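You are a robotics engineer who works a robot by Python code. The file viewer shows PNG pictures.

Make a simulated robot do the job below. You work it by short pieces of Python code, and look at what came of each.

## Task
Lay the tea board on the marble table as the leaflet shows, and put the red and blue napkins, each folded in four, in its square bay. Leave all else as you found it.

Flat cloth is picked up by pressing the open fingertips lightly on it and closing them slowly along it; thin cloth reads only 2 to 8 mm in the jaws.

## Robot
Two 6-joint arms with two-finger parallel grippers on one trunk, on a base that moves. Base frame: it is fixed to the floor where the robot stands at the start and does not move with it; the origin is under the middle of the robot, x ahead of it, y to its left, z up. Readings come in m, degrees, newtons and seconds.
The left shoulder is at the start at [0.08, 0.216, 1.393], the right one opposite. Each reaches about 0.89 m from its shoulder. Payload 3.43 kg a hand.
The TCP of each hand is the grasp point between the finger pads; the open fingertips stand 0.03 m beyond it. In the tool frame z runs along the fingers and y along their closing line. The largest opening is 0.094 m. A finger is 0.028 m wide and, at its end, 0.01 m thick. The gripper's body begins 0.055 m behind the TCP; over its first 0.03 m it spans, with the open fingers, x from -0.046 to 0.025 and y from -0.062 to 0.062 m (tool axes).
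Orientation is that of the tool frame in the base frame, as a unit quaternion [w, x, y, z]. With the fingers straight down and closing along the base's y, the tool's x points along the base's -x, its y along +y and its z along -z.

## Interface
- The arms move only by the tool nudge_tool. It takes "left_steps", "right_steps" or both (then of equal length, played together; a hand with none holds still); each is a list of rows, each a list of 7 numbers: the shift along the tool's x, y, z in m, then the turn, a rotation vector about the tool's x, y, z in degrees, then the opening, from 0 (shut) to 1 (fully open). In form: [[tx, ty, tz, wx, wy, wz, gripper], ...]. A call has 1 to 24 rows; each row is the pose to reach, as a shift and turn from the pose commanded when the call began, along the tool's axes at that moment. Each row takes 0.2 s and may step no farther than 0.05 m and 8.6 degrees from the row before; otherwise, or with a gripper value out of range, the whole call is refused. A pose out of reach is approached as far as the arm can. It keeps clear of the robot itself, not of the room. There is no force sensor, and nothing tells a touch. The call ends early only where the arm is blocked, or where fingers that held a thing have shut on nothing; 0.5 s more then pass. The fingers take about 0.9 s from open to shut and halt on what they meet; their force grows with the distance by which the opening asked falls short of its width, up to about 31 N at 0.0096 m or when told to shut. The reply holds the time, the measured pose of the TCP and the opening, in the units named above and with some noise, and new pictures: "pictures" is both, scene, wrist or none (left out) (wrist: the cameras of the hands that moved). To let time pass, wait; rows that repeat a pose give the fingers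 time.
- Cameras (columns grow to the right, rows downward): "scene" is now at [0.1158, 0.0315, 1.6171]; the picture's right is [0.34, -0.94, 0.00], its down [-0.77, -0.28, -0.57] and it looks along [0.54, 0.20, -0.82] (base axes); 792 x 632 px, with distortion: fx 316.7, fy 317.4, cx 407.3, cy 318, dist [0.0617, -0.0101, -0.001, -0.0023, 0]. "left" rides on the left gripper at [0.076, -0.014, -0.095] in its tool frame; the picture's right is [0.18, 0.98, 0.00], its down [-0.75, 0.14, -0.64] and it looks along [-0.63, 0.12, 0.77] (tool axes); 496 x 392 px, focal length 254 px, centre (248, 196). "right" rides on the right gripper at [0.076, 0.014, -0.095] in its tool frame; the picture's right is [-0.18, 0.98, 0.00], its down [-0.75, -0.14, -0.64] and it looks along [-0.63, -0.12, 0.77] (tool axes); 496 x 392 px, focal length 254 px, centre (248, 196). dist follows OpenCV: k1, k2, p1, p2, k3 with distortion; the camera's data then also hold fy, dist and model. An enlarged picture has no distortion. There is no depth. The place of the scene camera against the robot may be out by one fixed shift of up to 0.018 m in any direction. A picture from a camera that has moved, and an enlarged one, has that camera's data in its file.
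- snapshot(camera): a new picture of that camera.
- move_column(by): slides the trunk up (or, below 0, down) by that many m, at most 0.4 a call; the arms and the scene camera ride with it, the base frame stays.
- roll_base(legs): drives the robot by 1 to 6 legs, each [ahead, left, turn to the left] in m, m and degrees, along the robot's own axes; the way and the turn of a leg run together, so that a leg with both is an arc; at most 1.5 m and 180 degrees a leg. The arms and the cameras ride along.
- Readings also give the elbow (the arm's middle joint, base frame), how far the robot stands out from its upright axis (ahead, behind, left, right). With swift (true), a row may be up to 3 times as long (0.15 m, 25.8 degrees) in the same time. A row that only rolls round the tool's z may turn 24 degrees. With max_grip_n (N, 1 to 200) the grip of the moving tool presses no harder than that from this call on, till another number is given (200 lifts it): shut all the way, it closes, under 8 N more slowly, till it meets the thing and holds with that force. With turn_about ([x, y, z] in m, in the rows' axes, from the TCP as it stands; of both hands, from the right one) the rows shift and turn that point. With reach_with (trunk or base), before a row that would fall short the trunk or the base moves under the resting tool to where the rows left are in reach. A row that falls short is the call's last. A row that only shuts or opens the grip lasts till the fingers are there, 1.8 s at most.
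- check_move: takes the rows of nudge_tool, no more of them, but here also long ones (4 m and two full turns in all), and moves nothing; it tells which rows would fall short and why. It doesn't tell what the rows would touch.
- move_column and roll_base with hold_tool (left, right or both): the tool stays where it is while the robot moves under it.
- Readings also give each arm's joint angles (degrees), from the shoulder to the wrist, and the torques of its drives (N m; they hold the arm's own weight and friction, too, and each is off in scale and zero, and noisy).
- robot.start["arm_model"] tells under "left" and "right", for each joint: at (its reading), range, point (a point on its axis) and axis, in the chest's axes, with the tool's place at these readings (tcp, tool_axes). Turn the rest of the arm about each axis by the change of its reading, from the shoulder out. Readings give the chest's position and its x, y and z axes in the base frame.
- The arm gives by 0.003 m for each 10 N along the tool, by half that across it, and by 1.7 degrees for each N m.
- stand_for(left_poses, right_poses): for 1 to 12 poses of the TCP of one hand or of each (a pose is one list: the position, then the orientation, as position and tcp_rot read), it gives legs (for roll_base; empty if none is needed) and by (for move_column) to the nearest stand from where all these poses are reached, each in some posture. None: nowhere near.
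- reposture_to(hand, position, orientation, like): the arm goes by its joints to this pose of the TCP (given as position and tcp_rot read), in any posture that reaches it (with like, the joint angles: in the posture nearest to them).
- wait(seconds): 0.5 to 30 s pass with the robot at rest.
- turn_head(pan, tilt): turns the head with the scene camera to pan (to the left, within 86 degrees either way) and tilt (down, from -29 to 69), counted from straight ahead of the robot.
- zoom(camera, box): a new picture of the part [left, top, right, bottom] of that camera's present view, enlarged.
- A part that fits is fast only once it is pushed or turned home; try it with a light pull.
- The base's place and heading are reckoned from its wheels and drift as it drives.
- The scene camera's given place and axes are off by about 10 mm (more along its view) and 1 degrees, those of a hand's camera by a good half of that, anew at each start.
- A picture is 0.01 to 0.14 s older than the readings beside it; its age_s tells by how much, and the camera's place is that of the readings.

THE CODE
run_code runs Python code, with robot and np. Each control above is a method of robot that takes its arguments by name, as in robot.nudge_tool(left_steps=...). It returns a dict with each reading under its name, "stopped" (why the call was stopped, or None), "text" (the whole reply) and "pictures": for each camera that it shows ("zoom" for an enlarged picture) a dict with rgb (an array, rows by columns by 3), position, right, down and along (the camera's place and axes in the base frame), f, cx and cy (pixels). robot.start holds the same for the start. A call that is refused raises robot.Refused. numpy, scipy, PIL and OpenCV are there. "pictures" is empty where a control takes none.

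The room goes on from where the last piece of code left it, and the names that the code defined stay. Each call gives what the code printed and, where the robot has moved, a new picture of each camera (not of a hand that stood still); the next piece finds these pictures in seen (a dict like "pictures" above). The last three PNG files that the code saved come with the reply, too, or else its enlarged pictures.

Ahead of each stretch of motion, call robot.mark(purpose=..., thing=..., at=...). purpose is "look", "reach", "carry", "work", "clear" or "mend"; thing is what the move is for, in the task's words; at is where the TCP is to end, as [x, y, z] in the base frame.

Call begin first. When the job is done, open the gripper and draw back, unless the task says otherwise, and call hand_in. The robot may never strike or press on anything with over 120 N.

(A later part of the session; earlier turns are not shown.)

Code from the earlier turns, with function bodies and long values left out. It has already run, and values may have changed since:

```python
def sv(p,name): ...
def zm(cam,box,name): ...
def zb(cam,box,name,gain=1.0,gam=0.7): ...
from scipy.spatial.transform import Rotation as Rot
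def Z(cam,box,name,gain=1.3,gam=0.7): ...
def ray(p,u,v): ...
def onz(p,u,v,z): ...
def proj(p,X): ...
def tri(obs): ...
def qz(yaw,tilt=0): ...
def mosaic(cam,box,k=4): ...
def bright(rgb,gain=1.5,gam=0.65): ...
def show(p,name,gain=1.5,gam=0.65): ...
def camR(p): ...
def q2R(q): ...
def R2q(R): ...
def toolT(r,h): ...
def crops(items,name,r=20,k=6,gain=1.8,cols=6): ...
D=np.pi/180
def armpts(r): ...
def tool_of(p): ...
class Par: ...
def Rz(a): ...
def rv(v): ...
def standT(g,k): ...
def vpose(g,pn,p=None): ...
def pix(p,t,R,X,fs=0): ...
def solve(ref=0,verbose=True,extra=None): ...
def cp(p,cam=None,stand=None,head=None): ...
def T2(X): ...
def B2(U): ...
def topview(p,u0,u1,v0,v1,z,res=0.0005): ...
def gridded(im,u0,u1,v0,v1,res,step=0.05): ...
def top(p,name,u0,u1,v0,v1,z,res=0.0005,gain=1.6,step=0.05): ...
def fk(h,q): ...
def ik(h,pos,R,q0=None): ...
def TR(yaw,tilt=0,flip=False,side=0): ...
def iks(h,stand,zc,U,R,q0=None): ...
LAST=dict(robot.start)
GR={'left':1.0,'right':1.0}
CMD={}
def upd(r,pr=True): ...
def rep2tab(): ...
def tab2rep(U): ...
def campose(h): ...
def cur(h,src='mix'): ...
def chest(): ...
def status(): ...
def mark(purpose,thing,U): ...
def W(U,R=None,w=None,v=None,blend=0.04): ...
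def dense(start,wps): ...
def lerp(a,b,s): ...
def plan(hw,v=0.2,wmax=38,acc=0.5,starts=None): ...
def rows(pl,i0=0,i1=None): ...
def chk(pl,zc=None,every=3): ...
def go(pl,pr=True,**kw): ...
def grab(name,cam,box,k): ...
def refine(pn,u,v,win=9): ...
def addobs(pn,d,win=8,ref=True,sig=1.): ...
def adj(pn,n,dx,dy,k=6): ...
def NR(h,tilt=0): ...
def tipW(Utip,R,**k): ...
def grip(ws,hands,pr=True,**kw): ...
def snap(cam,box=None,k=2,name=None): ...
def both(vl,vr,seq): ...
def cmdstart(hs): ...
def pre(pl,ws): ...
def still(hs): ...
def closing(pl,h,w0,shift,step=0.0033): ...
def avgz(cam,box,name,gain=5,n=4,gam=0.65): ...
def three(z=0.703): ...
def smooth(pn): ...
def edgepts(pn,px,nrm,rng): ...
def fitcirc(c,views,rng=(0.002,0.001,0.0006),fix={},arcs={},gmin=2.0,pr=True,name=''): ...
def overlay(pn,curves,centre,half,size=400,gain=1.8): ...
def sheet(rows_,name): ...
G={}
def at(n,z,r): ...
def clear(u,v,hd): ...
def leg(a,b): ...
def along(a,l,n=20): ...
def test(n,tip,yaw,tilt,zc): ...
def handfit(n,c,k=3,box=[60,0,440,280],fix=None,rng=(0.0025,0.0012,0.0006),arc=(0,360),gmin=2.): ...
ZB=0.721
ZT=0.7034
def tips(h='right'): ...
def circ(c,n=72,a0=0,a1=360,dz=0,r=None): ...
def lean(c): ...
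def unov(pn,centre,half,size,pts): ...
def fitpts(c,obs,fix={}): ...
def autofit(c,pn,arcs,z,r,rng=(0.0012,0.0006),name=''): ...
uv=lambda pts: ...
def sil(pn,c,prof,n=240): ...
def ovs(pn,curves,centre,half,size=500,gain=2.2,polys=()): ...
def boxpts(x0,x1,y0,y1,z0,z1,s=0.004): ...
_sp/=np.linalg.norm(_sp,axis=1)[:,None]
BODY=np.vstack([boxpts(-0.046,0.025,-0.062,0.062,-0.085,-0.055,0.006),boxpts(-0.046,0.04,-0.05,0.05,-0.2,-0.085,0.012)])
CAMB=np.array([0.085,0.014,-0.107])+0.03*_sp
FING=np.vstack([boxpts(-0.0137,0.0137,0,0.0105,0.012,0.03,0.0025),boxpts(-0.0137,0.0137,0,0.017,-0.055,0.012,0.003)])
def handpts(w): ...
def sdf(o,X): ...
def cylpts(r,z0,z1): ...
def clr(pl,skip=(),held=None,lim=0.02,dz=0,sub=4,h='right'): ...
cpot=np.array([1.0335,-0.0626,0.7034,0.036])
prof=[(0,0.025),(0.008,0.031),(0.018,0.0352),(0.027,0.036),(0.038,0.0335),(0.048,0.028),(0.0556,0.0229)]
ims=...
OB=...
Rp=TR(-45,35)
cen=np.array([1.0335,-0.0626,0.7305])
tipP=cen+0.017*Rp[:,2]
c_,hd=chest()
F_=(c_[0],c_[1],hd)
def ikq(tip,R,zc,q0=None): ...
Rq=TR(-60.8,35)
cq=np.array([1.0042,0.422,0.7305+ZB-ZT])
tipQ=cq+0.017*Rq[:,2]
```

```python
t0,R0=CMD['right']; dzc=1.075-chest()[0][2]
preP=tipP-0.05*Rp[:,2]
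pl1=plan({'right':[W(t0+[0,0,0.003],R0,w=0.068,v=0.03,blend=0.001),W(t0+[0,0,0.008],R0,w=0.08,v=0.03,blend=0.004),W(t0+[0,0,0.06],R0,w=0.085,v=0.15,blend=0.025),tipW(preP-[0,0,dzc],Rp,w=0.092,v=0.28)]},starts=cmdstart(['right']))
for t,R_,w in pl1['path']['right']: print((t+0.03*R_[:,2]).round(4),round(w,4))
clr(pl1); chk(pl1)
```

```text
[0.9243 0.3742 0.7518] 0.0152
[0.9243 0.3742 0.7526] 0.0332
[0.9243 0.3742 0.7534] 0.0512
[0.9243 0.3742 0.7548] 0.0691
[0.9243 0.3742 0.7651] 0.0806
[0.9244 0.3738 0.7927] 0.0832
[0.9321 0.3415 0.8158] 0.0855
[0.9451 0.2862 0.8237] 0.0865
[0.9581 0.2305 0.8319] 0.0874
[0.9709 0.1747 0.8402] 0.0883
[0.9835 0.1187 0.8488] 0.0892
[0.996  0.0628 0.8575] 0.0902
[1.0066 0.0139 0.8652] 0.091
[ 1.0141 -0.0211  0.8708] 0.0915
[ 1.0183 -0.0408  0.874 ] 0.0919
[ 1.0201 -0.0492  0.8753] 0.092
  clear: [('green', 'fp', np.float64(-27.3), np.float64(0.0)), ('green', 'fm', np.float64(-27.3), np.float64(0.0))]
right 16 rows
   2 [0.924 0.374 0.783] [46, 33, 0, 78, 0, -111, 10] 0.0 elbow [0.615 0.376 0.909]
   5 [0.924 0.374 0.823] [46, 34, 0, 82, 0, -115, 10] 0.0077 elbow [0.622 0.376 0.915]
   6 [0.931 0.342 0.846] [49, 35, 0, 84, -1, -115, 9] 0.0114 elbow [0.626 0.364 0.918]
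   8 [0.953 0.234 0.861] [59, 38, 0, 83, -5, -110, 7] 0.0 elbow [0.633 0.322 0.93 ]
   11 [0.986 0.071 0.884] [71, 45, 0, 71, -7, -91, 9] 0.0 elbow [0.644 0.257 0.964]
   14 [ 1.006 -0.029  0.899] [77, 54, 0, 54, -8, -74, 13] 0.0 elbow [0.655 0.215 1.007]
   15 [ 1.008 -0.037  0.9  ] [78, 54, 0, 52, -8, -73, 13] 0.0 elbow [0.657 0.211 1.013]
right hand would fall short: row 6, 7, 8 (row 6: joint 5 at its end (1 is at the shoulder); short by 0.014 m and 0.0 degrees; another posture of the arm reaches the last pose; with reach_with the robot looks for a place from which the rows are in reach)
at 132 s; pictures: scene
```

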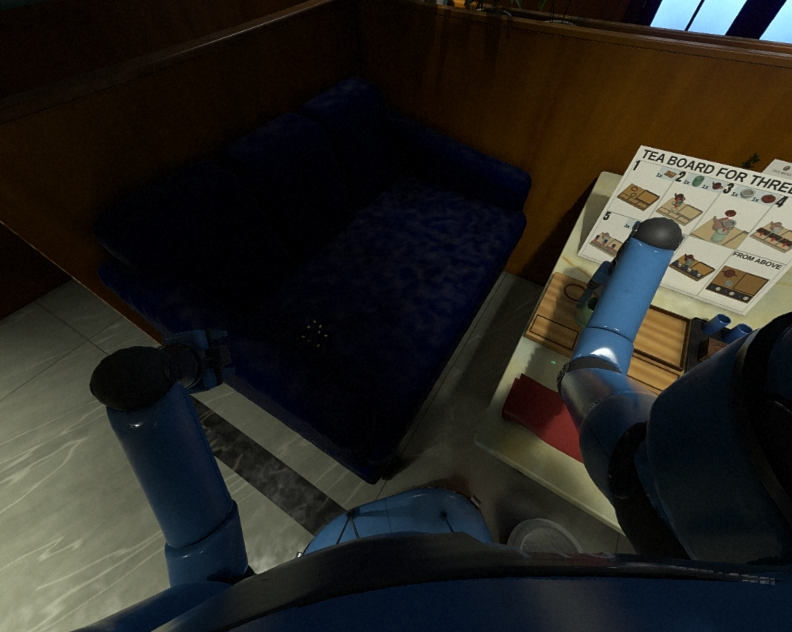

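```python
def release(wps,w,unload=0.0,h='right',**kw):
    """ease off, open (the row waits for the fingers), then follow wps"""
    t0,R0=CMD[h]; t1=t0+[0,0,unload]; g0=GR[h]; GR[h]=w/0.094
    pl=plan({h:wps},starts={h:(t1,R0)},**kw); GR[h]=g0
    head=([(t1,R0,g0*0.094)] if unload else [])+[(t1,R0,w)]
    body=dict(start={h:(t1,R0,w)},path={h:list(pl['path'][h])})
    pl['path'][h]=head+pl['path'][h]; pl['start'][h]=(t0,R0,g0*0.094); pl['free']=body
    return pl
tp0=t0+0.03*R0[:,2]
pl1=release([tipW(tp0+[0,0,0.055],TR(-12,12),w=0.085,v=0.15,blend=0.02),tipW(preP-[0,0,dzc],Rp,w=0.092,v=0.28)],0.08,unload=0.002)
clr(pl1['free']); chk(pl1)
ok='every row is in reach' in robot.check_move(**rows(pl1,0,24))['text']
if ok:
    mark('clear','green cup',tp0+[0,0,0.085])
    n0=5
    plA=dict(start=pl1['start'],path=pl1['path'])
    mark('reach','teapot',preP-0.03*Rp[:,2])
    r=go(pl1)
    if not r.get('stopped'):
        upd(robot.move_column(by=float(dzc))); CMD['right']=(CMD['right'][0]+[0,0,dzc],CMD['right'][1]); print(tips(),preP)
```

```text
clear: [('green', 'fp', np.float64(11.8), np.float64(0.0)), ('green', 'fm', np.float64(12.2), np.float64(0.0)), ('bayL', 'fm', np.float64(19.2), np.float64(0.0))]
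right 15 rows
   2 [0.923 0.374 0.792] [46, 32, 0, 81, 0, -111, 10] 0.0 elbow [0.61  0.376 0.905]
   5 [0.933 0.306 0.846] [52, 30, 0, 94, -4, -109, 10] 0.0 elbow [0.598 0.355 0.897]
   8 [0.966 0.156 0.87 ] [65, 37, 0, 84, -6, -97, 8] 0.0 elbow [0.62  0.297 0.925]
   11 [0.997 0.015 0.892] [75, 48, 0, 64, -7, -81, 11] 0.0 elbow [0.645 0.236 0.978]
   14 [ 1.008 -0.037  0.9  ] [78, 54, 0, 52, -8, -73, 13] 0.0 elbow [0.657 0.211 1.013]
every row is in reach
Traceback (most recent call last):
  File "code93", line 18, in <module>
    r=go(pl1)
  File "code16", line 91, in go
    r=upd(robot.nudge_tool(**rows(pl,a,b),**kw),False)
          ~~~~~~~~~~~~~~~~^^^^^^^^^^^^^^^^^^^^^
Refused: row 6 steps farther than a row can; nothing moved
at 132 s; pictures: scene
```

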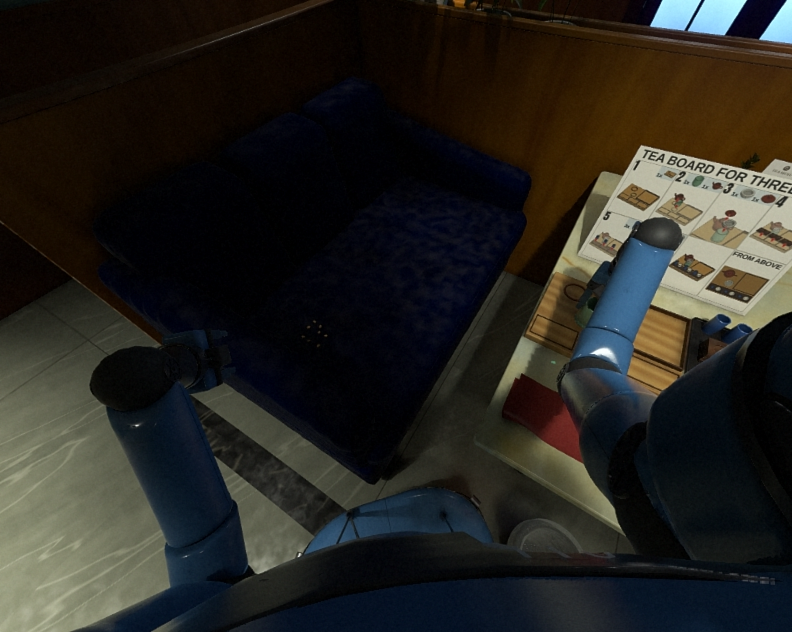

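```python
def letgo(thing,w,unload=0.0,h='right',**kw):
    t0,R0=CMD[h]; t1=t0+[0,0,unload]
    mark('clear',thing,t1)
    pl=dict(start={h:(t0,R0,GR[h]*0.094)},path={h:([(t1,R0,GR[h]*0.094)] if unload else [])+[(t1,R0,w)]})
    return go(pl,pr=False,**kw)
def inreach(pl):
    N=len(next(iter(pl['path'].values())))
    if N<=24: tx=robot.check_move(**rows(pl,0,24))['text']
    else:
        idx=np.unique(np.linspace(0,N-1,24).round().astype(int)); q=dict(start=pl['start'],path={h:[p[i] for i in idx] for h,p in pl['path'].items()}); tx=robot.check_move(**rows(q))['text']
    if 'every row is in reach' not in tx: print(tx)
    return 'every row is in reach' in tx
def column(dz):
    r=upd(robot.move_column(by=float(dz)),False)
    for h in CMD: CMD[h]=(CMD[h][0]+[0,0,dz],CMD[h][1])
    return r
letgo('green cup',0.08,0.002)
pl1=plan({'right':[tipW(tp0+[0,0,0.055],TR(-12,12),w=0.085,v=0.15,blend=0.02),tipW(preP-[0,0,dzc],Rp,w=0.092,v=0.23)]},starts=cmdstart(['right']))
clr(pl1)
if inreach(pl1):
    mark('reach','teapot',preP-0.03*Rp[:,2])
    r=go(pl1)
    if not r.get('stopped'):
        column(dzc); status(); print(tips(),preP)
```

```text
clear: [('green', 'fp', np.float64(11.8), np.float64(0.0)), ('green', 'fm', np.float64(12.2), np.float64(0.0)), ('bayL', 'fm', np.float64(19.2), np.float64(0.0))]
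t 136.1 chest [0.1767 0.4689 1.1927] 46.13
  left [0.3399 0.972  0.8792] read-cam [ 1.1 -0.7 -0.8] z [ 0.421  0.428 -0.8  ] y [0.557 0.574 0.6  ] w 0.0605 q [3.3, -0.4, 0.0, 138.7, 2.5, -101.4, -92.6] tq [0.93, 7.56, 0.88, 7.56, 0.06, 0.9, 0.07]
  right [ 1.0088 -0.0368  0.9002] read-cam [-0.2 -0.1  1.2] z [ 0.406 -0.402 -0.82 ] y [0.708 0.706 0.005] w 0.0918 q [77.8, 54.7, 0.0, 52.1, -7.8, -72.8, 13.5] tq [0.09, 24.43, -0.26, 7.66, -0.14, 0.45, 0.03]
  err right [0.9 0.3 0.3] [ 0.28 -0.1  -0.09]
t 138.0 chest [0.1763 0.4687 1.0753] 46.13
  left [0.3401 0.9716 0.7616] read-cam [ 1.  -0.8 -0.8] z [ 0.422  0.428 -0.8  ] y [0.557 0.574 0.601] w 0.0605 q [3.2, -0.4, 0.0, 138.6, 2.4, -101.4, -92.5] tq [0.91, 7.14, 0.74, 7.24, 0.08, 0.96, 0.02]
  right [ 1.0085 -0.0365  0.7828] read-cam [-0.2 -0.   1.4] z [ 0.407 -0.402 -0.82 ] y [0.708 0.706 0.005] w 0.0918 q [77.7, 54.6, 0.0, 52.3, -7.8, -72.9, 13.5] tq [-0.02, 24.82, -0.34, 7.15, -0.12, 0.63, 0.1]
[ 1.0208 -0.0485  0.7582] [ 1.0201 -0.0492  0.7575]
at 138 s; pictures: scene, right, left
```

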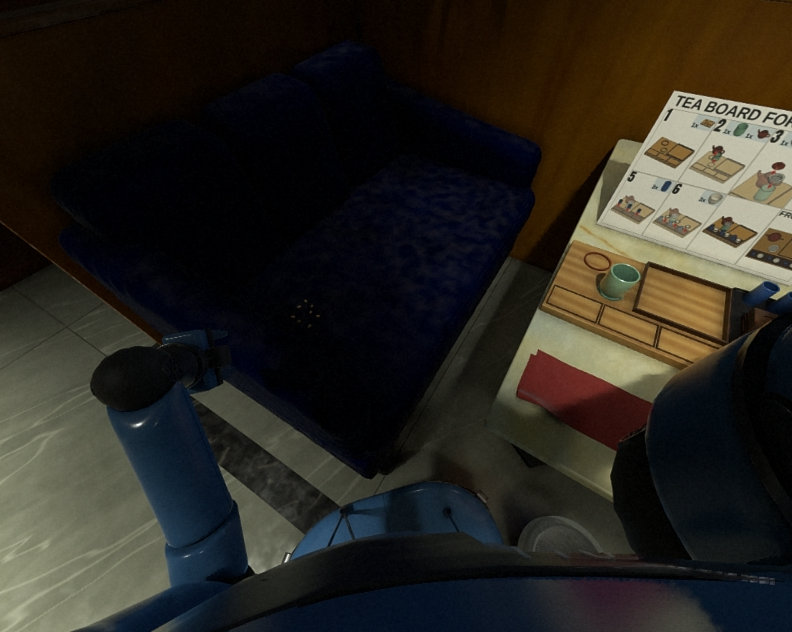

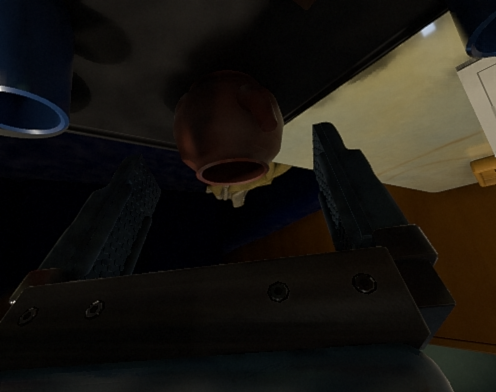

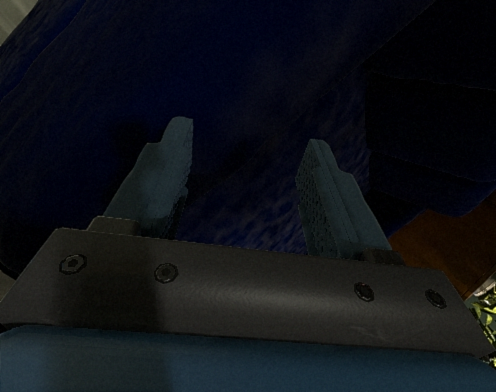

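```python
grab('SB','scene',[525,230,750,380],5)
grab('Hp','right',[0,30,330,215],3)
rs=fitcirc([1.0075,0.422,0.7237,0.0264],['SB'],rng=(0.002,0.001,0.0006),fix={2:0.7237,3:0.0264},arcs={'SB':(100,230)},name='ringR in',gmin=1)
gs=fitcirc([0.9275,0.3745,0.781,0.028],['SB'],rng=(0.002,0.001,0.0006),fix={2:0.781,3:0.028},name='green rim',gmin=1)
ph=fitcirc([1.0335,-0.0626,0.759,0.0229],['Hp'],rng=(0.0015,0.0008),fix={2:0.759,3:0.0229},name='pot rim H',gmin=1)
ims=[ovs('SB',[circ(rs),circ(gs),circ([gs[0],gs[1],0.7237,0.028]),circ([gs[0],gs[1],0.7237,0.0233])],[0.93,0.38,0.75],0.07,size=700,gain=2.5),
     ovs('Hp',[circ(G['pot']),circ(G['pot'],r=0.0198)],[1.0335,-0.0626,0.732],0.06,size=700,gain=4,polys=[sil('Hp',cpot,prof)])]
sheet([ims],'o')
```

```text
ringR in [1.0081 0.4222 0.7237 0.0264] [(72, 0.0)]
green rim [0.9269 0.3755 0.781  0.028 ] [(72, 0.02)]
pot rim H [ 1.0325 -0.0626  0.759   0.0229] [(55, 0.08)]
at 138 s; pictures: o.png
```

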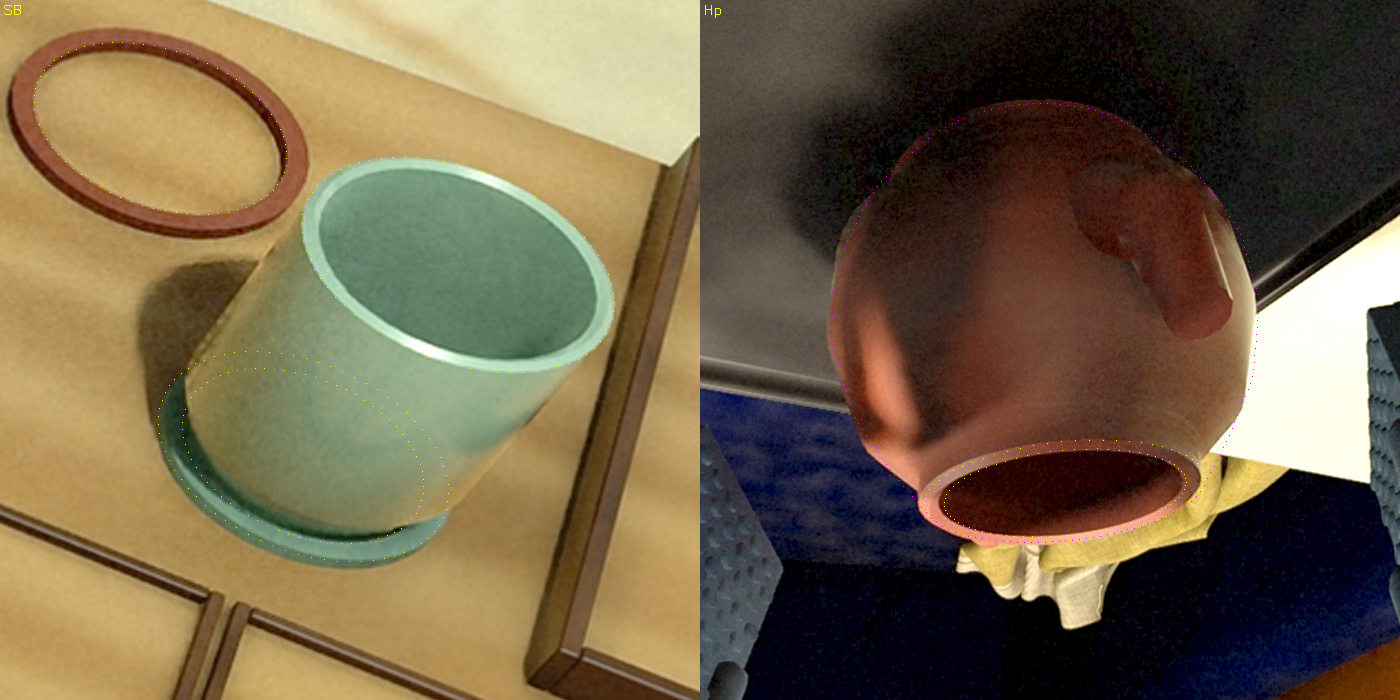

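```python
OB['green']=('c',0.9232,0.3752,0.028,ZB,0.781)
cen=np.array([1.033,-0.0626,0.7305]); tipP=cen+0.0165*Rp[:,2]
t,Rm=cur('right'); dR=Rm@CMD['right'][1].T; e=t-CMD['right'][0]; print(e,Rot.from_matrix(dR).as_rotvec()/D)
pl=plan({'right':[tipW(tipP,Rp,w=0.092,v=0.09)]})
clr(pl,lim=0.012)
if inreach(pl):
    mark('reach','teapot',tipP-0.03*Rp[:,2])
    r=go(pl)
    print(tips(),tipP)
    grab('Hp1','right',[80,80,380,300],3)
    ph=fitcirc([1.033,-0.0626,0.759,0.0229],['Hp1'],rng=(0.0015,0.0008),fix={2:0.759,3:0.0229},name='pot rim H',gmin=1)
    t,Rm=cur('right'); print('pot centre in tool',Rm.T@(np.array([ph[0],ph[1],0.7305])-t))
    sheet([[ovs('Hp1',[circ(ph),circ(ph,r=0.0198)],[1.0335,-0.0626,0.738],0.06,size=700,gain=4,polys=[sil('Hp1',[ph[0],ph[1],ZT,0],prof)])]],'o')
```

```text
[0.0006 0.0006 0.0007] [ 0.2711 -0.1335 -0.0513]
  clear: [('trayF', 'fp', np.float64(5.3), np.float64(4.0)), ('trayfloor', 'fp', np.float64(5.7), np.float64(4.0)), ('trayfloor', 'fm', np.float64(5.7), np.float64(4.0)), ('pot', 'fm', np.float64(9.4), np.float64(1.0)), ('pot', 'fp', np.float64(9.6), np.float64(4.0)), ('table', 'fp', np.float64(10.4), np.float64(4.0)), ('table', 'fm', np.float64(10.4), np.float64(4.0))]
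t 139.2 chest [0.1766 0.4688 1.0753] 46.13
  left [0.3402 0.9717 0.7611] read-cam [ 0.9 -0.8 -0.7] z [ 0.421  0.428 -0.8  ] y [0.557 0.574 0.6  ] w 0.0605 q [3.2, -0.5, 0.0, 138.6, 2.4, -101.3, -92.5] tq [0.88, 7.77, 1.12, 7.56, 0.05, 0.86, 0.06]
  right [ 1.0274 -0.0571  0.7412] read-cam [-0.2 -0.1  1.3] z [ 0.402 -0.411 -0.818] y [ 0.708  0.706 -0.007] w 0.0918 q [78.2, 63.4, 0.0, 26.9, -9.4, -56.3, 15.6] tq [0.08, 26.23, -0.34, 7.77, -0.06, 0.49, 0.02]
  err right [-0.2  0.  -0.4] [-0.37  0.22 -0.08]
[ 1.0394 -0.0694  0.7166] [ 1.0397 -0.0693  0.717 ]
pot rim H [ 1.0328 -0.0636  0.759   0.0229] [(53, 0.11)]
pot centre in tool [-0.0007 -0.0007  0.0136]
at 139 s; pictures: scene, right, o.png
```

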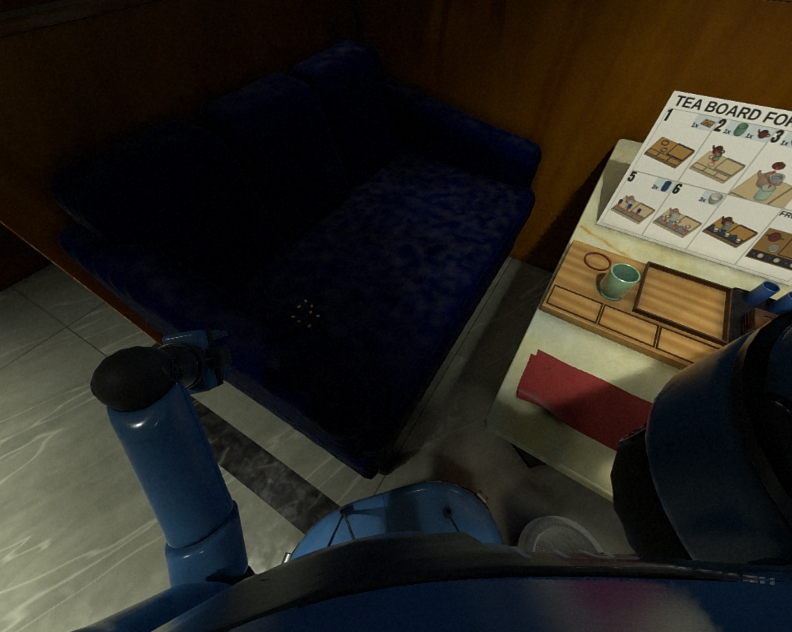

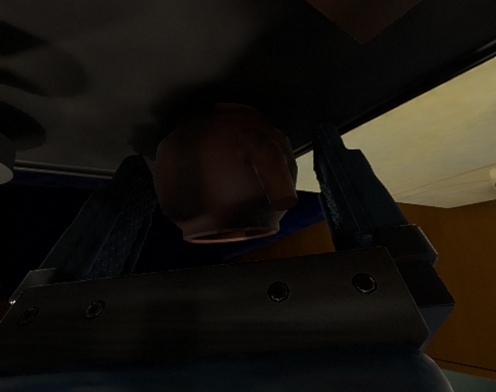

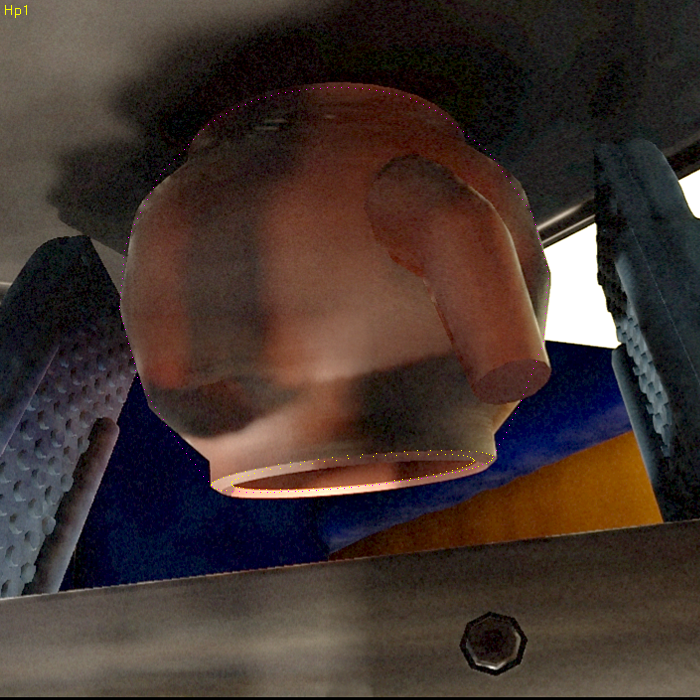

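```python
r=grip([0.0],['right'],max_grip_n=28)
grab('Hp2','right',[80,80,380,300],3)
tG,RG=cur('right'); print(tips())
sheet([[ovs('Hp2',[circ(ph),circ(ph,r=0.0198)],[1.0335,-0.0626,0.738],0.06,size=700,gain=4,polys=[sil('Hp2',[ph[0],ph[1],ZT,0],prof)])]],'o')
potc=np.array([1.0329,-0.0630,ZT])
def heldpts(c,prof,t,R,extra=None):
    a=np.arange(0,360,10)*D; X=np.vstack([np.c_[r_*np.cos(a),r_*np.sin(a),np.full(len(a),dz)] for dz,r_ in prof])+c
    if extra is not None: X=np.vstack([X,extra])
    return (X-t)@R
HP=heldpts(potc,prof,tG,RG,np.array([[1.017,-0.006,0.757],[1.02,-0.012,0.735],[1.049,-0.119,0.745],[1.047,-0.11,0.725]]))
def placepose(c_from,c_to,dyaw,t,R): 
    Q=Rz(dyaw*D); return np.array(c_to)+Q@(t-np.array(c_from)),Q@R
tC,RC=CMD['right']
tQ,RQ=placepose(potc,[1.0037,0.422,ZB],-15.8,tG,RG); print(tQ)
pl=plan({'right':[W(tG+[0,0,0.072],RG,v=0.12,blend=0.02),W(tQ+[0.004,-0.06,0.056],RQ,v=0.2,blend=0.04),W(tQ+[0,0,0.045],RQ,v=0.12,blend=0.02),W(tQ+[0,0,0.008],RQ,v=0.07)]})
clr(pl,skip=('pot','spout','handle'),held=HP); chk(pl)
```

```text
t 141.1 chest [0.1768 0.4687 1.0753] 46.13
  left [0.3404 0.9716 0.7611] read-cam [ 0.9 -0.8 -0.8] z [ 0.421  0.428 -0.8  ] y [0.557 0.574 0.6  ] w 0.0605 q [3.2, -0.5, 0.0, 138.6, 2.4, -101.3, -92.5] tq [1.07, 7.73, 0.71, 7.51, 0.02, 0.9, 0.08]
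  right [ 1.0272 -0.058   0.7408] read-cam [ 0.  -0.1  1.2] z [ 0.4   -0.41  -0.819] y [ 0.708  0.706 -0.008] w 0.0702 q [78.3, 63.7, 0.0, 26.3, -9.4, -56.1, 15.6] tq [0.03, 27.24, -0.4, 8.17, -0.12, 0.65, 0.04]
[ 1.0392 -0.0703  0.7163]
[0.9996 0.4284 0.7584]
  clear: [('trayfloor', 'held', np.float64(0.0), np.float64(0.0)), ('table', 'held', np.float64(4.7), np.float64(0.0)), ('trayfloor', 'fp', np.float64(4.9), np.float64(0.0)), ('trayfloor', 'fm', np.float64(5.0), np.float64(0.0)), ('board', 'held', np.float64(8.0), np.float64(20.0)), ('table', 'fp', np.float64(9.6), np.float64(0.0)), ('table', 'fm', np.float64(9.7), np.float64(0.0)), ('board', 'fp', np.float64(12.9), np.float64(20.0)), ('board', 'fm', np.float64(13.0), np.float64(20.0)), ('stack', 'cam', np.float64(15.1), np.float64(0.0)), ('trayF', 'held', np.float64(16.8), np.float64(0.0)), ('b3', 'body', np.float64(19.7), np.float64(0.0))]
right 20 rows
   2 [ 1.027 -0.058  0.796] [78, 63, 0, 38, -8, -66, 14] 0.0 elbow [0.675 0.196 0.943]
   5 [1.022 0.041 0.813] [70, 51, 0, 64, -14, -83, 22] 0.0 elbow [0.668 0.253 0.879]
   8 [1.015 0.157 0.814] [59, 45, 0, 77, -22, -94, 33] 0.0 elbow [0.663 0.315 0.846]
   11 [1.009 0.272 0.814] [47, 43, 0, 81, -30, -102, 45] 0.0 elbow [0.662 0.374 0.836]
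   14 [1.003 0.379 0.812] [35, 44, 0, 78, -35, -107, 56] 0.0 elbow [0.663 0.428 0.842]
   17 [1.    0.428 0.786] [31, 44, 0, 74, -35, -105, 63] 0.0 elbow [0.656 0.451 0.841]
   19 [1.    0.428 0.766] [31, 43, 0, 72, -35, -103, 65] 0.0 elbow [0.651 0.45  0.835]
every row is in reach
at 141 s; pictures: scene, right, o.png
```

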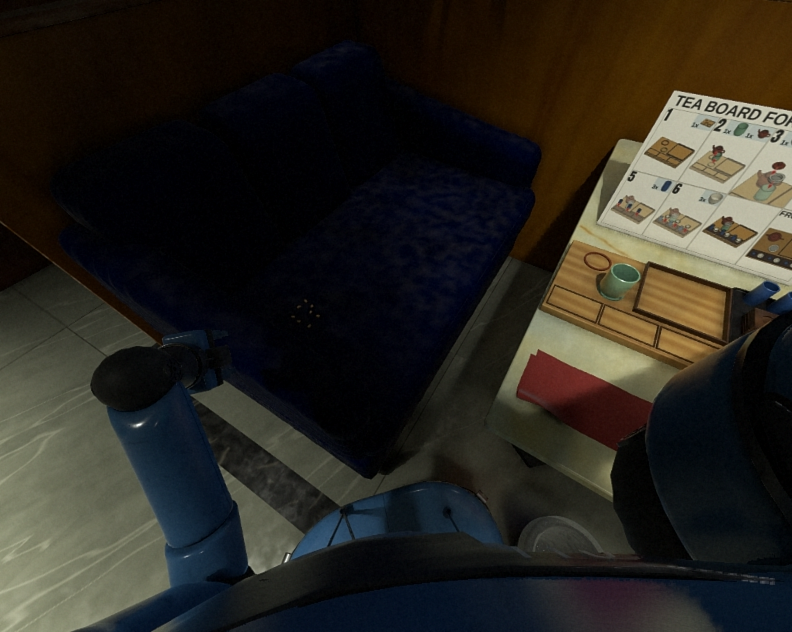

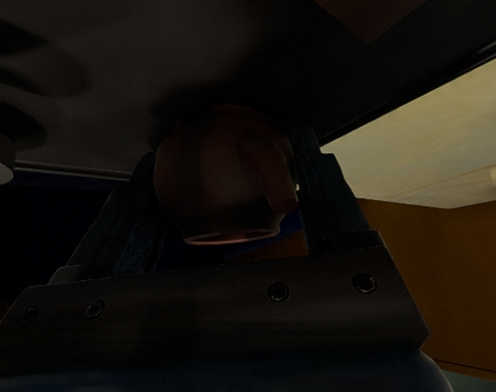

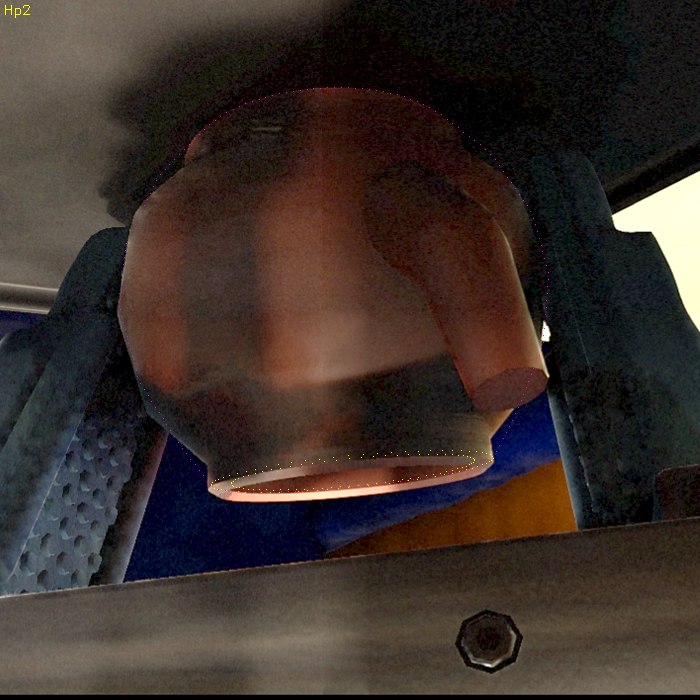

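```python
mark('carry','teapot into the red ring',tQ)
r=go(pl)
for k in ('pot','spout','handle'): OB.pop(k)
grab('Hp3','right',[80,50,380,300],3)
tN,RN=cur('right')
def carried(c,t0,R0,t1,R1):
    Q=R1@R0.T; x=t1+Q@(np.array(c[:3])-t0); z=Q[:,2]
    return np.r_[x,c[3],z[0]/10,z[1]/10]
pc=carried(np.r_[potc,0.025],tG,RG,tN,RN); print(pc,lean(pc))
rr=fitcirc([1.0037,0.422,0.7237,0.031],['Hp3'],rng=(0.0015,0.0008),fix={2:0.7237,3:0.031},arcs={'Hp3':(50,190)},name='ringR H',gmin=1)
sheet([[ovs('Hp3',[circ(pc),circ(pc,dz=0.0556,r=0.0229),circ(rr),circ(rr,r=0.0264)],[1.0037,0.422,0.755],0.065,size=900,gain=2.5,polys=[sil('Hp3',pc,prof)])]],'o')
p=avgz('scene',[560,215,640,285],'z2',gain=2.5,n=4)
```

```text
t 145.5 chest [0.1767 0.4689 1.0753] 46.13
  left [0.3398 0.9722 0.761 ] read-cam [ 1.1 -0.7 -0.8] z [ 0.421  0.428 -0.8  ] y [0.557 0.574 0.6  ] w 0.0605 q [3.3, -0.5, 0.0, 138.6, 2.5, -101.3, -92.6] tq [0.75, 7.62, 0.68, 7.37, 0.07, 0.91, 0.05]
  right [0.9976 0.4288 0.7673] read-cam [-0.2 -0.1  1.4] z [ 0.275 -0.504 -0.819] y [ 0.873  0.488 -0.007] w 0.0702 q [30.5, 42.6, 0.0, 73.0, -35.1, -103.7, 64.0] tq [-0.05, 23.35, -0.35, 7.0, -0.68, 0.22, 0.08]
  err right [-2.   0.4  0.9] [-0.02 -0.06  0.1 ]
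[ 1.0018  0.4224  0.7299  0.025  -0.0001  0.    ] [-0.1  0. ]
ringR H [1.0031 0.4224 0.7237 0.031 ] [(67, 0.16)]
at 146 s; pictures: scene, right, o.png, z2.png
```

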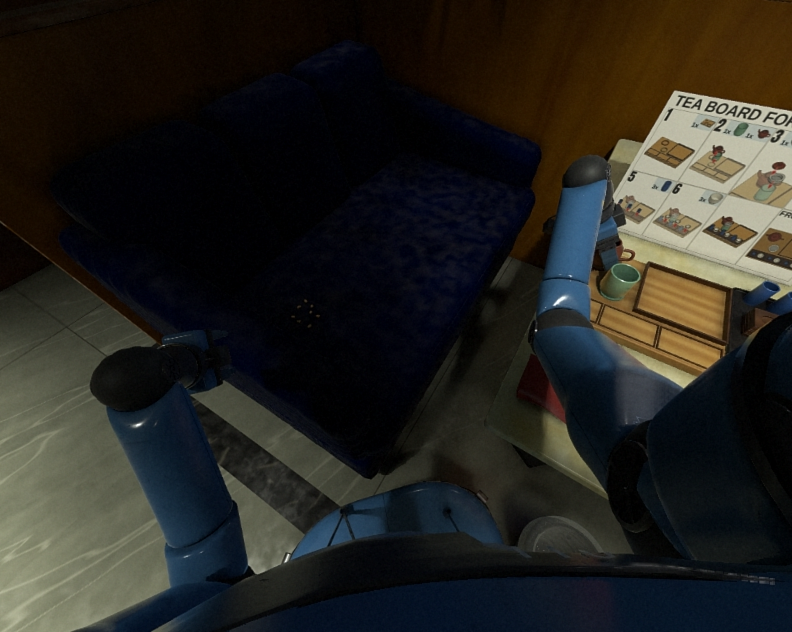

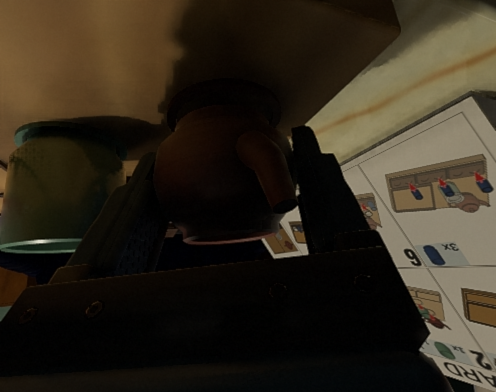

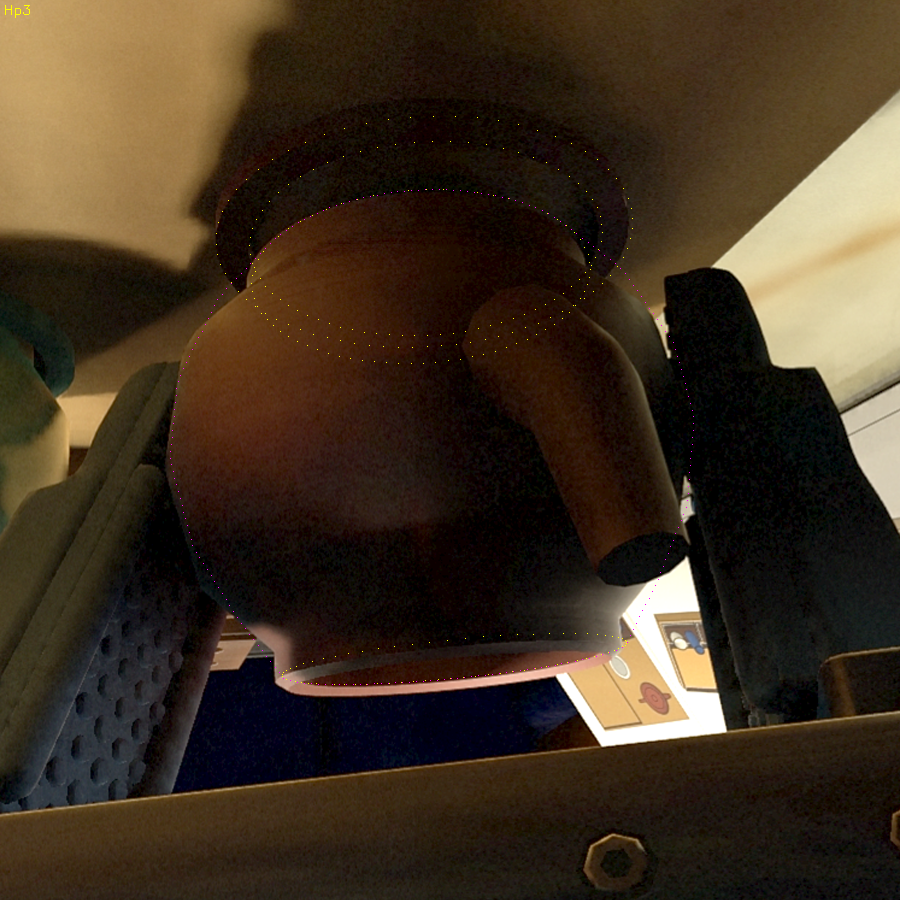

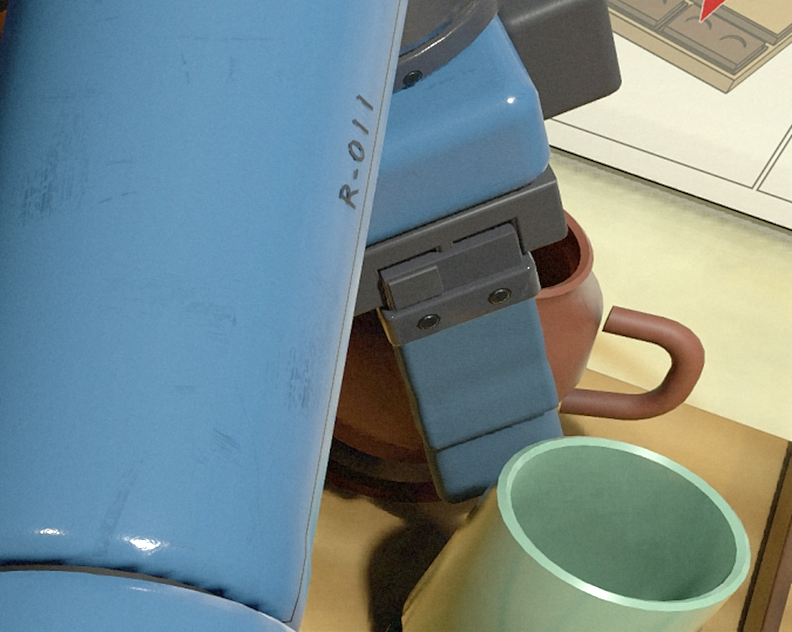

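```python
def rel(ds,h='right',vs=None,w=None,blend=0.002):
    t,R_=cur(h); vs=vs or [0.02]*len(ds)
    return plan({h:[W(t+np.array(d),R_,v=v_,w=w,blend=blend) for d,v_ in zip(ds,vs)]})
d=np.array([1.0033-pc[0],0.4222-pc[1],0])
pl=rel([d+[0,0,-0.003],d+[0,0,ZB-pc[2]-0.0008]],vs=[0.02,0.012])
mark('carry','teapot into the red ring',pl['path']['right'][-1][0])
r=go(pl)
grab('Hp4','right',[80,50,380,300],3)
tN,RN=cur('right'); pc=carried(np.r_[potc,0.025],tG,RG,tN,RN); print(pc,lean(pc))
sheet([[ovs('Hp4',[circ(pc),circ(pc,dz=0.0556,r=0.0229),circ(rr),circ(rr,r=0.0264)],[1.0037,0.422,0.75],0.065,size=900,gain=4)]],'o')
```

```text
t 146.8 chest [0.1768 0.4689 1.0753] 46.13
  left [0.3399 0.9722 0.761 ] read-cam [ 1.1 -0.7 -0.7] z [ 0.421  0.428 -0.8  ] y [0.557 0.574 0.6  ] w 0.0605 q [3.3, -0.5, 0.0, 138.6, 2.5, -101.3, -92.6] tq [0.91, 7.34, 0.95, 7.7, 0.07, 0.89, 0.09]
  right [0.9993 0.4291 0.7577] read-cam [-0.2 -0.3  1.3] z [ 0.276 -0.504 -0.818] y [ 0.873  0.488 -0.007] w 0.0702 q [30.5, 42.3, 0.0, 71.7, -35.0, -102.4, 65.0] tq [0.16, 22.09, -0.28, 7.15, -0.59, 0.05, 0.02]
  err right [0.2 0.5 0.1] [-0.02 -0.04 -0.01]
[ 1.0036  0.4227  0.7203  0.025  -0.0002  0.0001] [-0.1  0. ]
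at 147 s; pictures: scene, right, o.png
```

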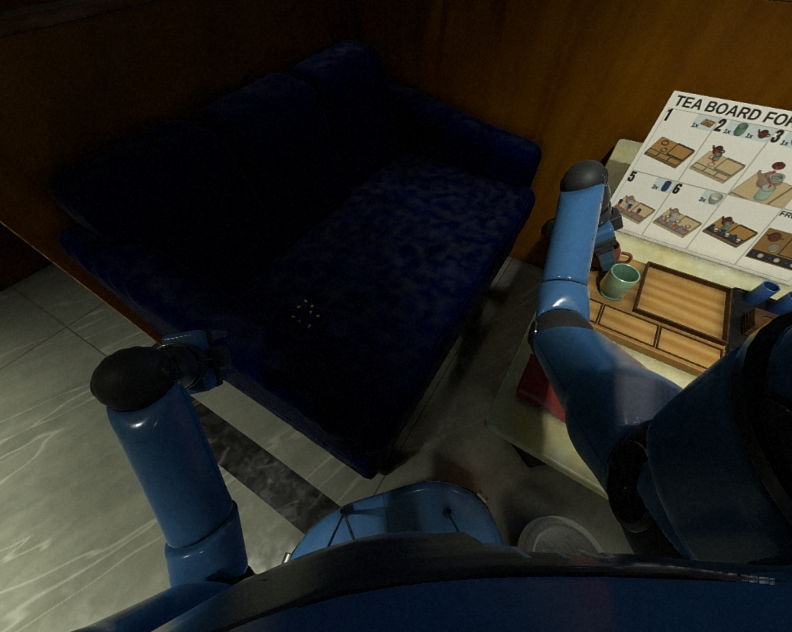

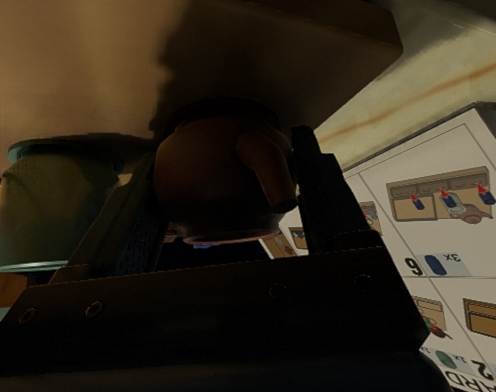

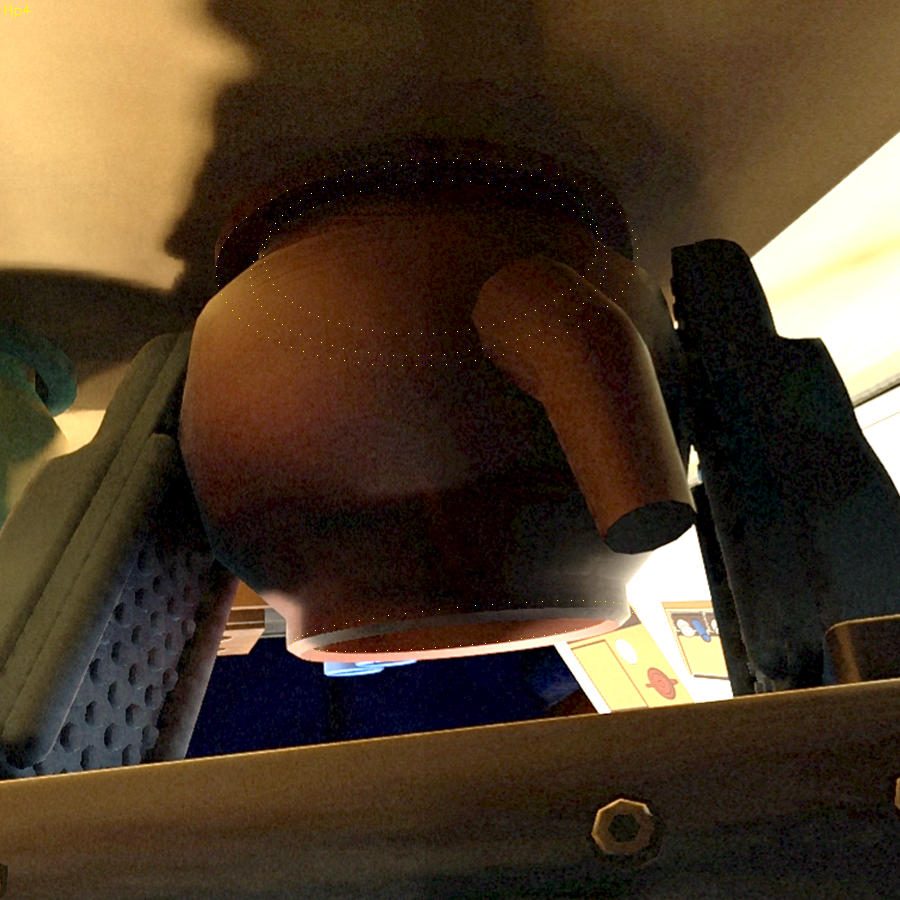

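```python
c_,hd=chest(); F_=(c_[0],c_[1],hd)
for zc in (1.075,1.12,1.16):
  for tl in (15,25,32):
    out=[]
    for n,tip,yaw in (('lid',(0.8532,-0.1012,0.7195),-47),('lidup',(0.8532,-0.1012,0.78),-47),('mid',(0.96,0.15,0.79),-25),('pot',(1.0037,0.4225,0.805),-10),('str',(0.9185,-0.1011,0.715),-77),('strup',(0.9185,-0.1011,0.775),-77),('mid',(0.92,0.15,0.80),-45),('green',(0.9232,0.3752,0.805),-20)):
        q,e,el=ikq(tip,TR(yaw,tl),zc,[60,45,0,70,0,-95,10]); out.append(f"{n}:J4 {q[3]:.0f} J6 {q[5]:.0f} e{e*1000:.0f} ez{el[2]:.2f}")
    print(zc,tl,' | '.join(out))
ims=[ovs(v,[circ(G['lid']),circ(G['lid'],r=0.007,dz=0.0168),circ(G['strainer']),circ(G['strainer'],dz=-0.013),circ(G['strainer'],dz=-0.0217,r=0.023)],[0.886,-0.101,0.715],0.07,size=700,gain=3) for v in ['S0m','S5m','R7m','R8m']]
sheet([ims[:2],ims[2:]],'o')
```

```text
1.075 15 lid:J4 63 J6 -96 e0 ez0.86 | lidup:J4 66 J6 -104 e0 ez0.89 | mid:J4 83 J6 -114 e0 ez0.85 | pot:J4 83 J6 -115 e1 ez0.86 | str:J4 27 J6 -81 e0 ez0.96 | strup:J4 36 J6 -91 e0 ez0.97 | mid:J4 93 J6 -115 e21 ez0.82 | green:J4 106 J6 -115 e41 ez0.79
1.075 25 lid:J4 75 J6 -91 e0 ez0.83 | lidup:J4 79 J6 -99 e0 ez0.85 | mid:J4 93 J6 -107 e0 ez0.82 | pot:J4 92 J6 -109 e0 ez0.83 | str:J4 48 J6 -83 e0 ez0.90 | strup:J4 53 J6 -91 e0 ez0.91 | mid:J4 101 J6 -114 e0 ez0.81 | green:J4 112 J6 -115 e14 ez0.78
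1.075 32 lid:J4 81 J6 -86 e0 ez0.81 | lidup:J4 85 J6 -94 e0 ez0.82 | mid:J4 99 J6 -102 e0 ez0.80 | pot:J4 98 J6 -104 e0 ez0.81 | str:J4 55 J6 -80 e0 ez0.87 | strup:J4 61 J6 -88 e0 ez0.88 | mid:J4 106 J6 -108 e0 ez0.79 | green:J4 116 J6 -113 e0 ez0.77
1.12 15 lid:J4 58 J6 -90 e0 ez0.90 | lidup:J4 64 J6 -99 e0 ez0.91 | mid:J4 81 J6 -108 e0 ez0.87 | pot:J4 81 J6 -110 e0 ez0.88 | str:J4 13 J6 -69 e4 ez1.02 | strup:J4 30 J6 -84 e0 ez1.00 | mid:J4 91 J6 -115 e0 ez0.86 | green:J4 103 J6 -115 e20 ez0.83
1.12 25 lid:J4 71 J6 -85 e0 ez0.86 | lidup:J4 76 J6 -93 e0 ez0.88 | mid:J4 91 J6 -101 e0 ez0.84 | pot:J4 91 J6 -103 e0 ez0.85 | str:J4 40 J6 -76 e0 ez0.94 | strup:J4 49 J6 -85 e0 ez0.94 | mid:J4 99 J6 -108 e0 ez0.83 | green:J4 109 J6 -113 e0 ez0.81
1.12 32 lid:J4 77 J6 -79 e0 ez0.84 | lidup:J4 83 J6 -88 e0 ez0.85 | mid:J4 97 J6 -95 e0 ez0.83 | pot:J4 96 J6 -98 e0 ez0.83 | str:J4 49 J6 -74 e0 ez0.91 | strup:J4 57 J6 -83 e0 ez0.92 | mid:J4 103 J6 -102 e0 ez0.82 | green:J4 114 J6 -106 e0 ez0.80
1.16 15 lid:J4 52 J6 -84 e0 ez0.94 | lidup:J4 60 J6 -93 e0 ez0.94 | mid:J4 79 J6 -103 e0 ez0.90 | pot:J4 79 J6 -105 e0 ez0.91 | str:J4 13 J6 -64 e12 ez1.04 | strup:J4 14 J6 -72 e0 ez1.07 | mid:J4 89 J6 -109 e0 ez0.88 | green:J4 100 J6 -115 e0 ez0.86
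1.16 25 lid:J4 66 J6 -78 e0 ez0.90 | lidup:J4 73 J6 -88 e0 ez0.91 | mid:J4 88 J6 -96 e0 ez0.87 | pot:J4 88 J6 -98 e0 ez0.88 | str:J4 29 J6 -67 e0 ez0.99 | strup:J4 44 J6 -79 e0 ez0.98 | mid:J4 96 J6 -102 e0 ez0.86 | green:J4 107 J6 -107 e0 ez0.84
1.16 32 lid:J4 72 J6 -73 e0 ez0.88 | lidup:J4 79 J6 -82 e0 ez0.88 | mid:J4 94 J6 -89 e0 ez0.86 | pot:J4 93 J6 -92 e0 ez0.86 | str:J4 41 J6 -67 e0 ez0.95 | strup:J4 52 J6 -77 e0 ez0.95 | mid:J4 101 J6 -96 e0 ez0.85 | green:J4 111 J6 -100 e0 ez0.83
at 147 s; pictures: o.png
```

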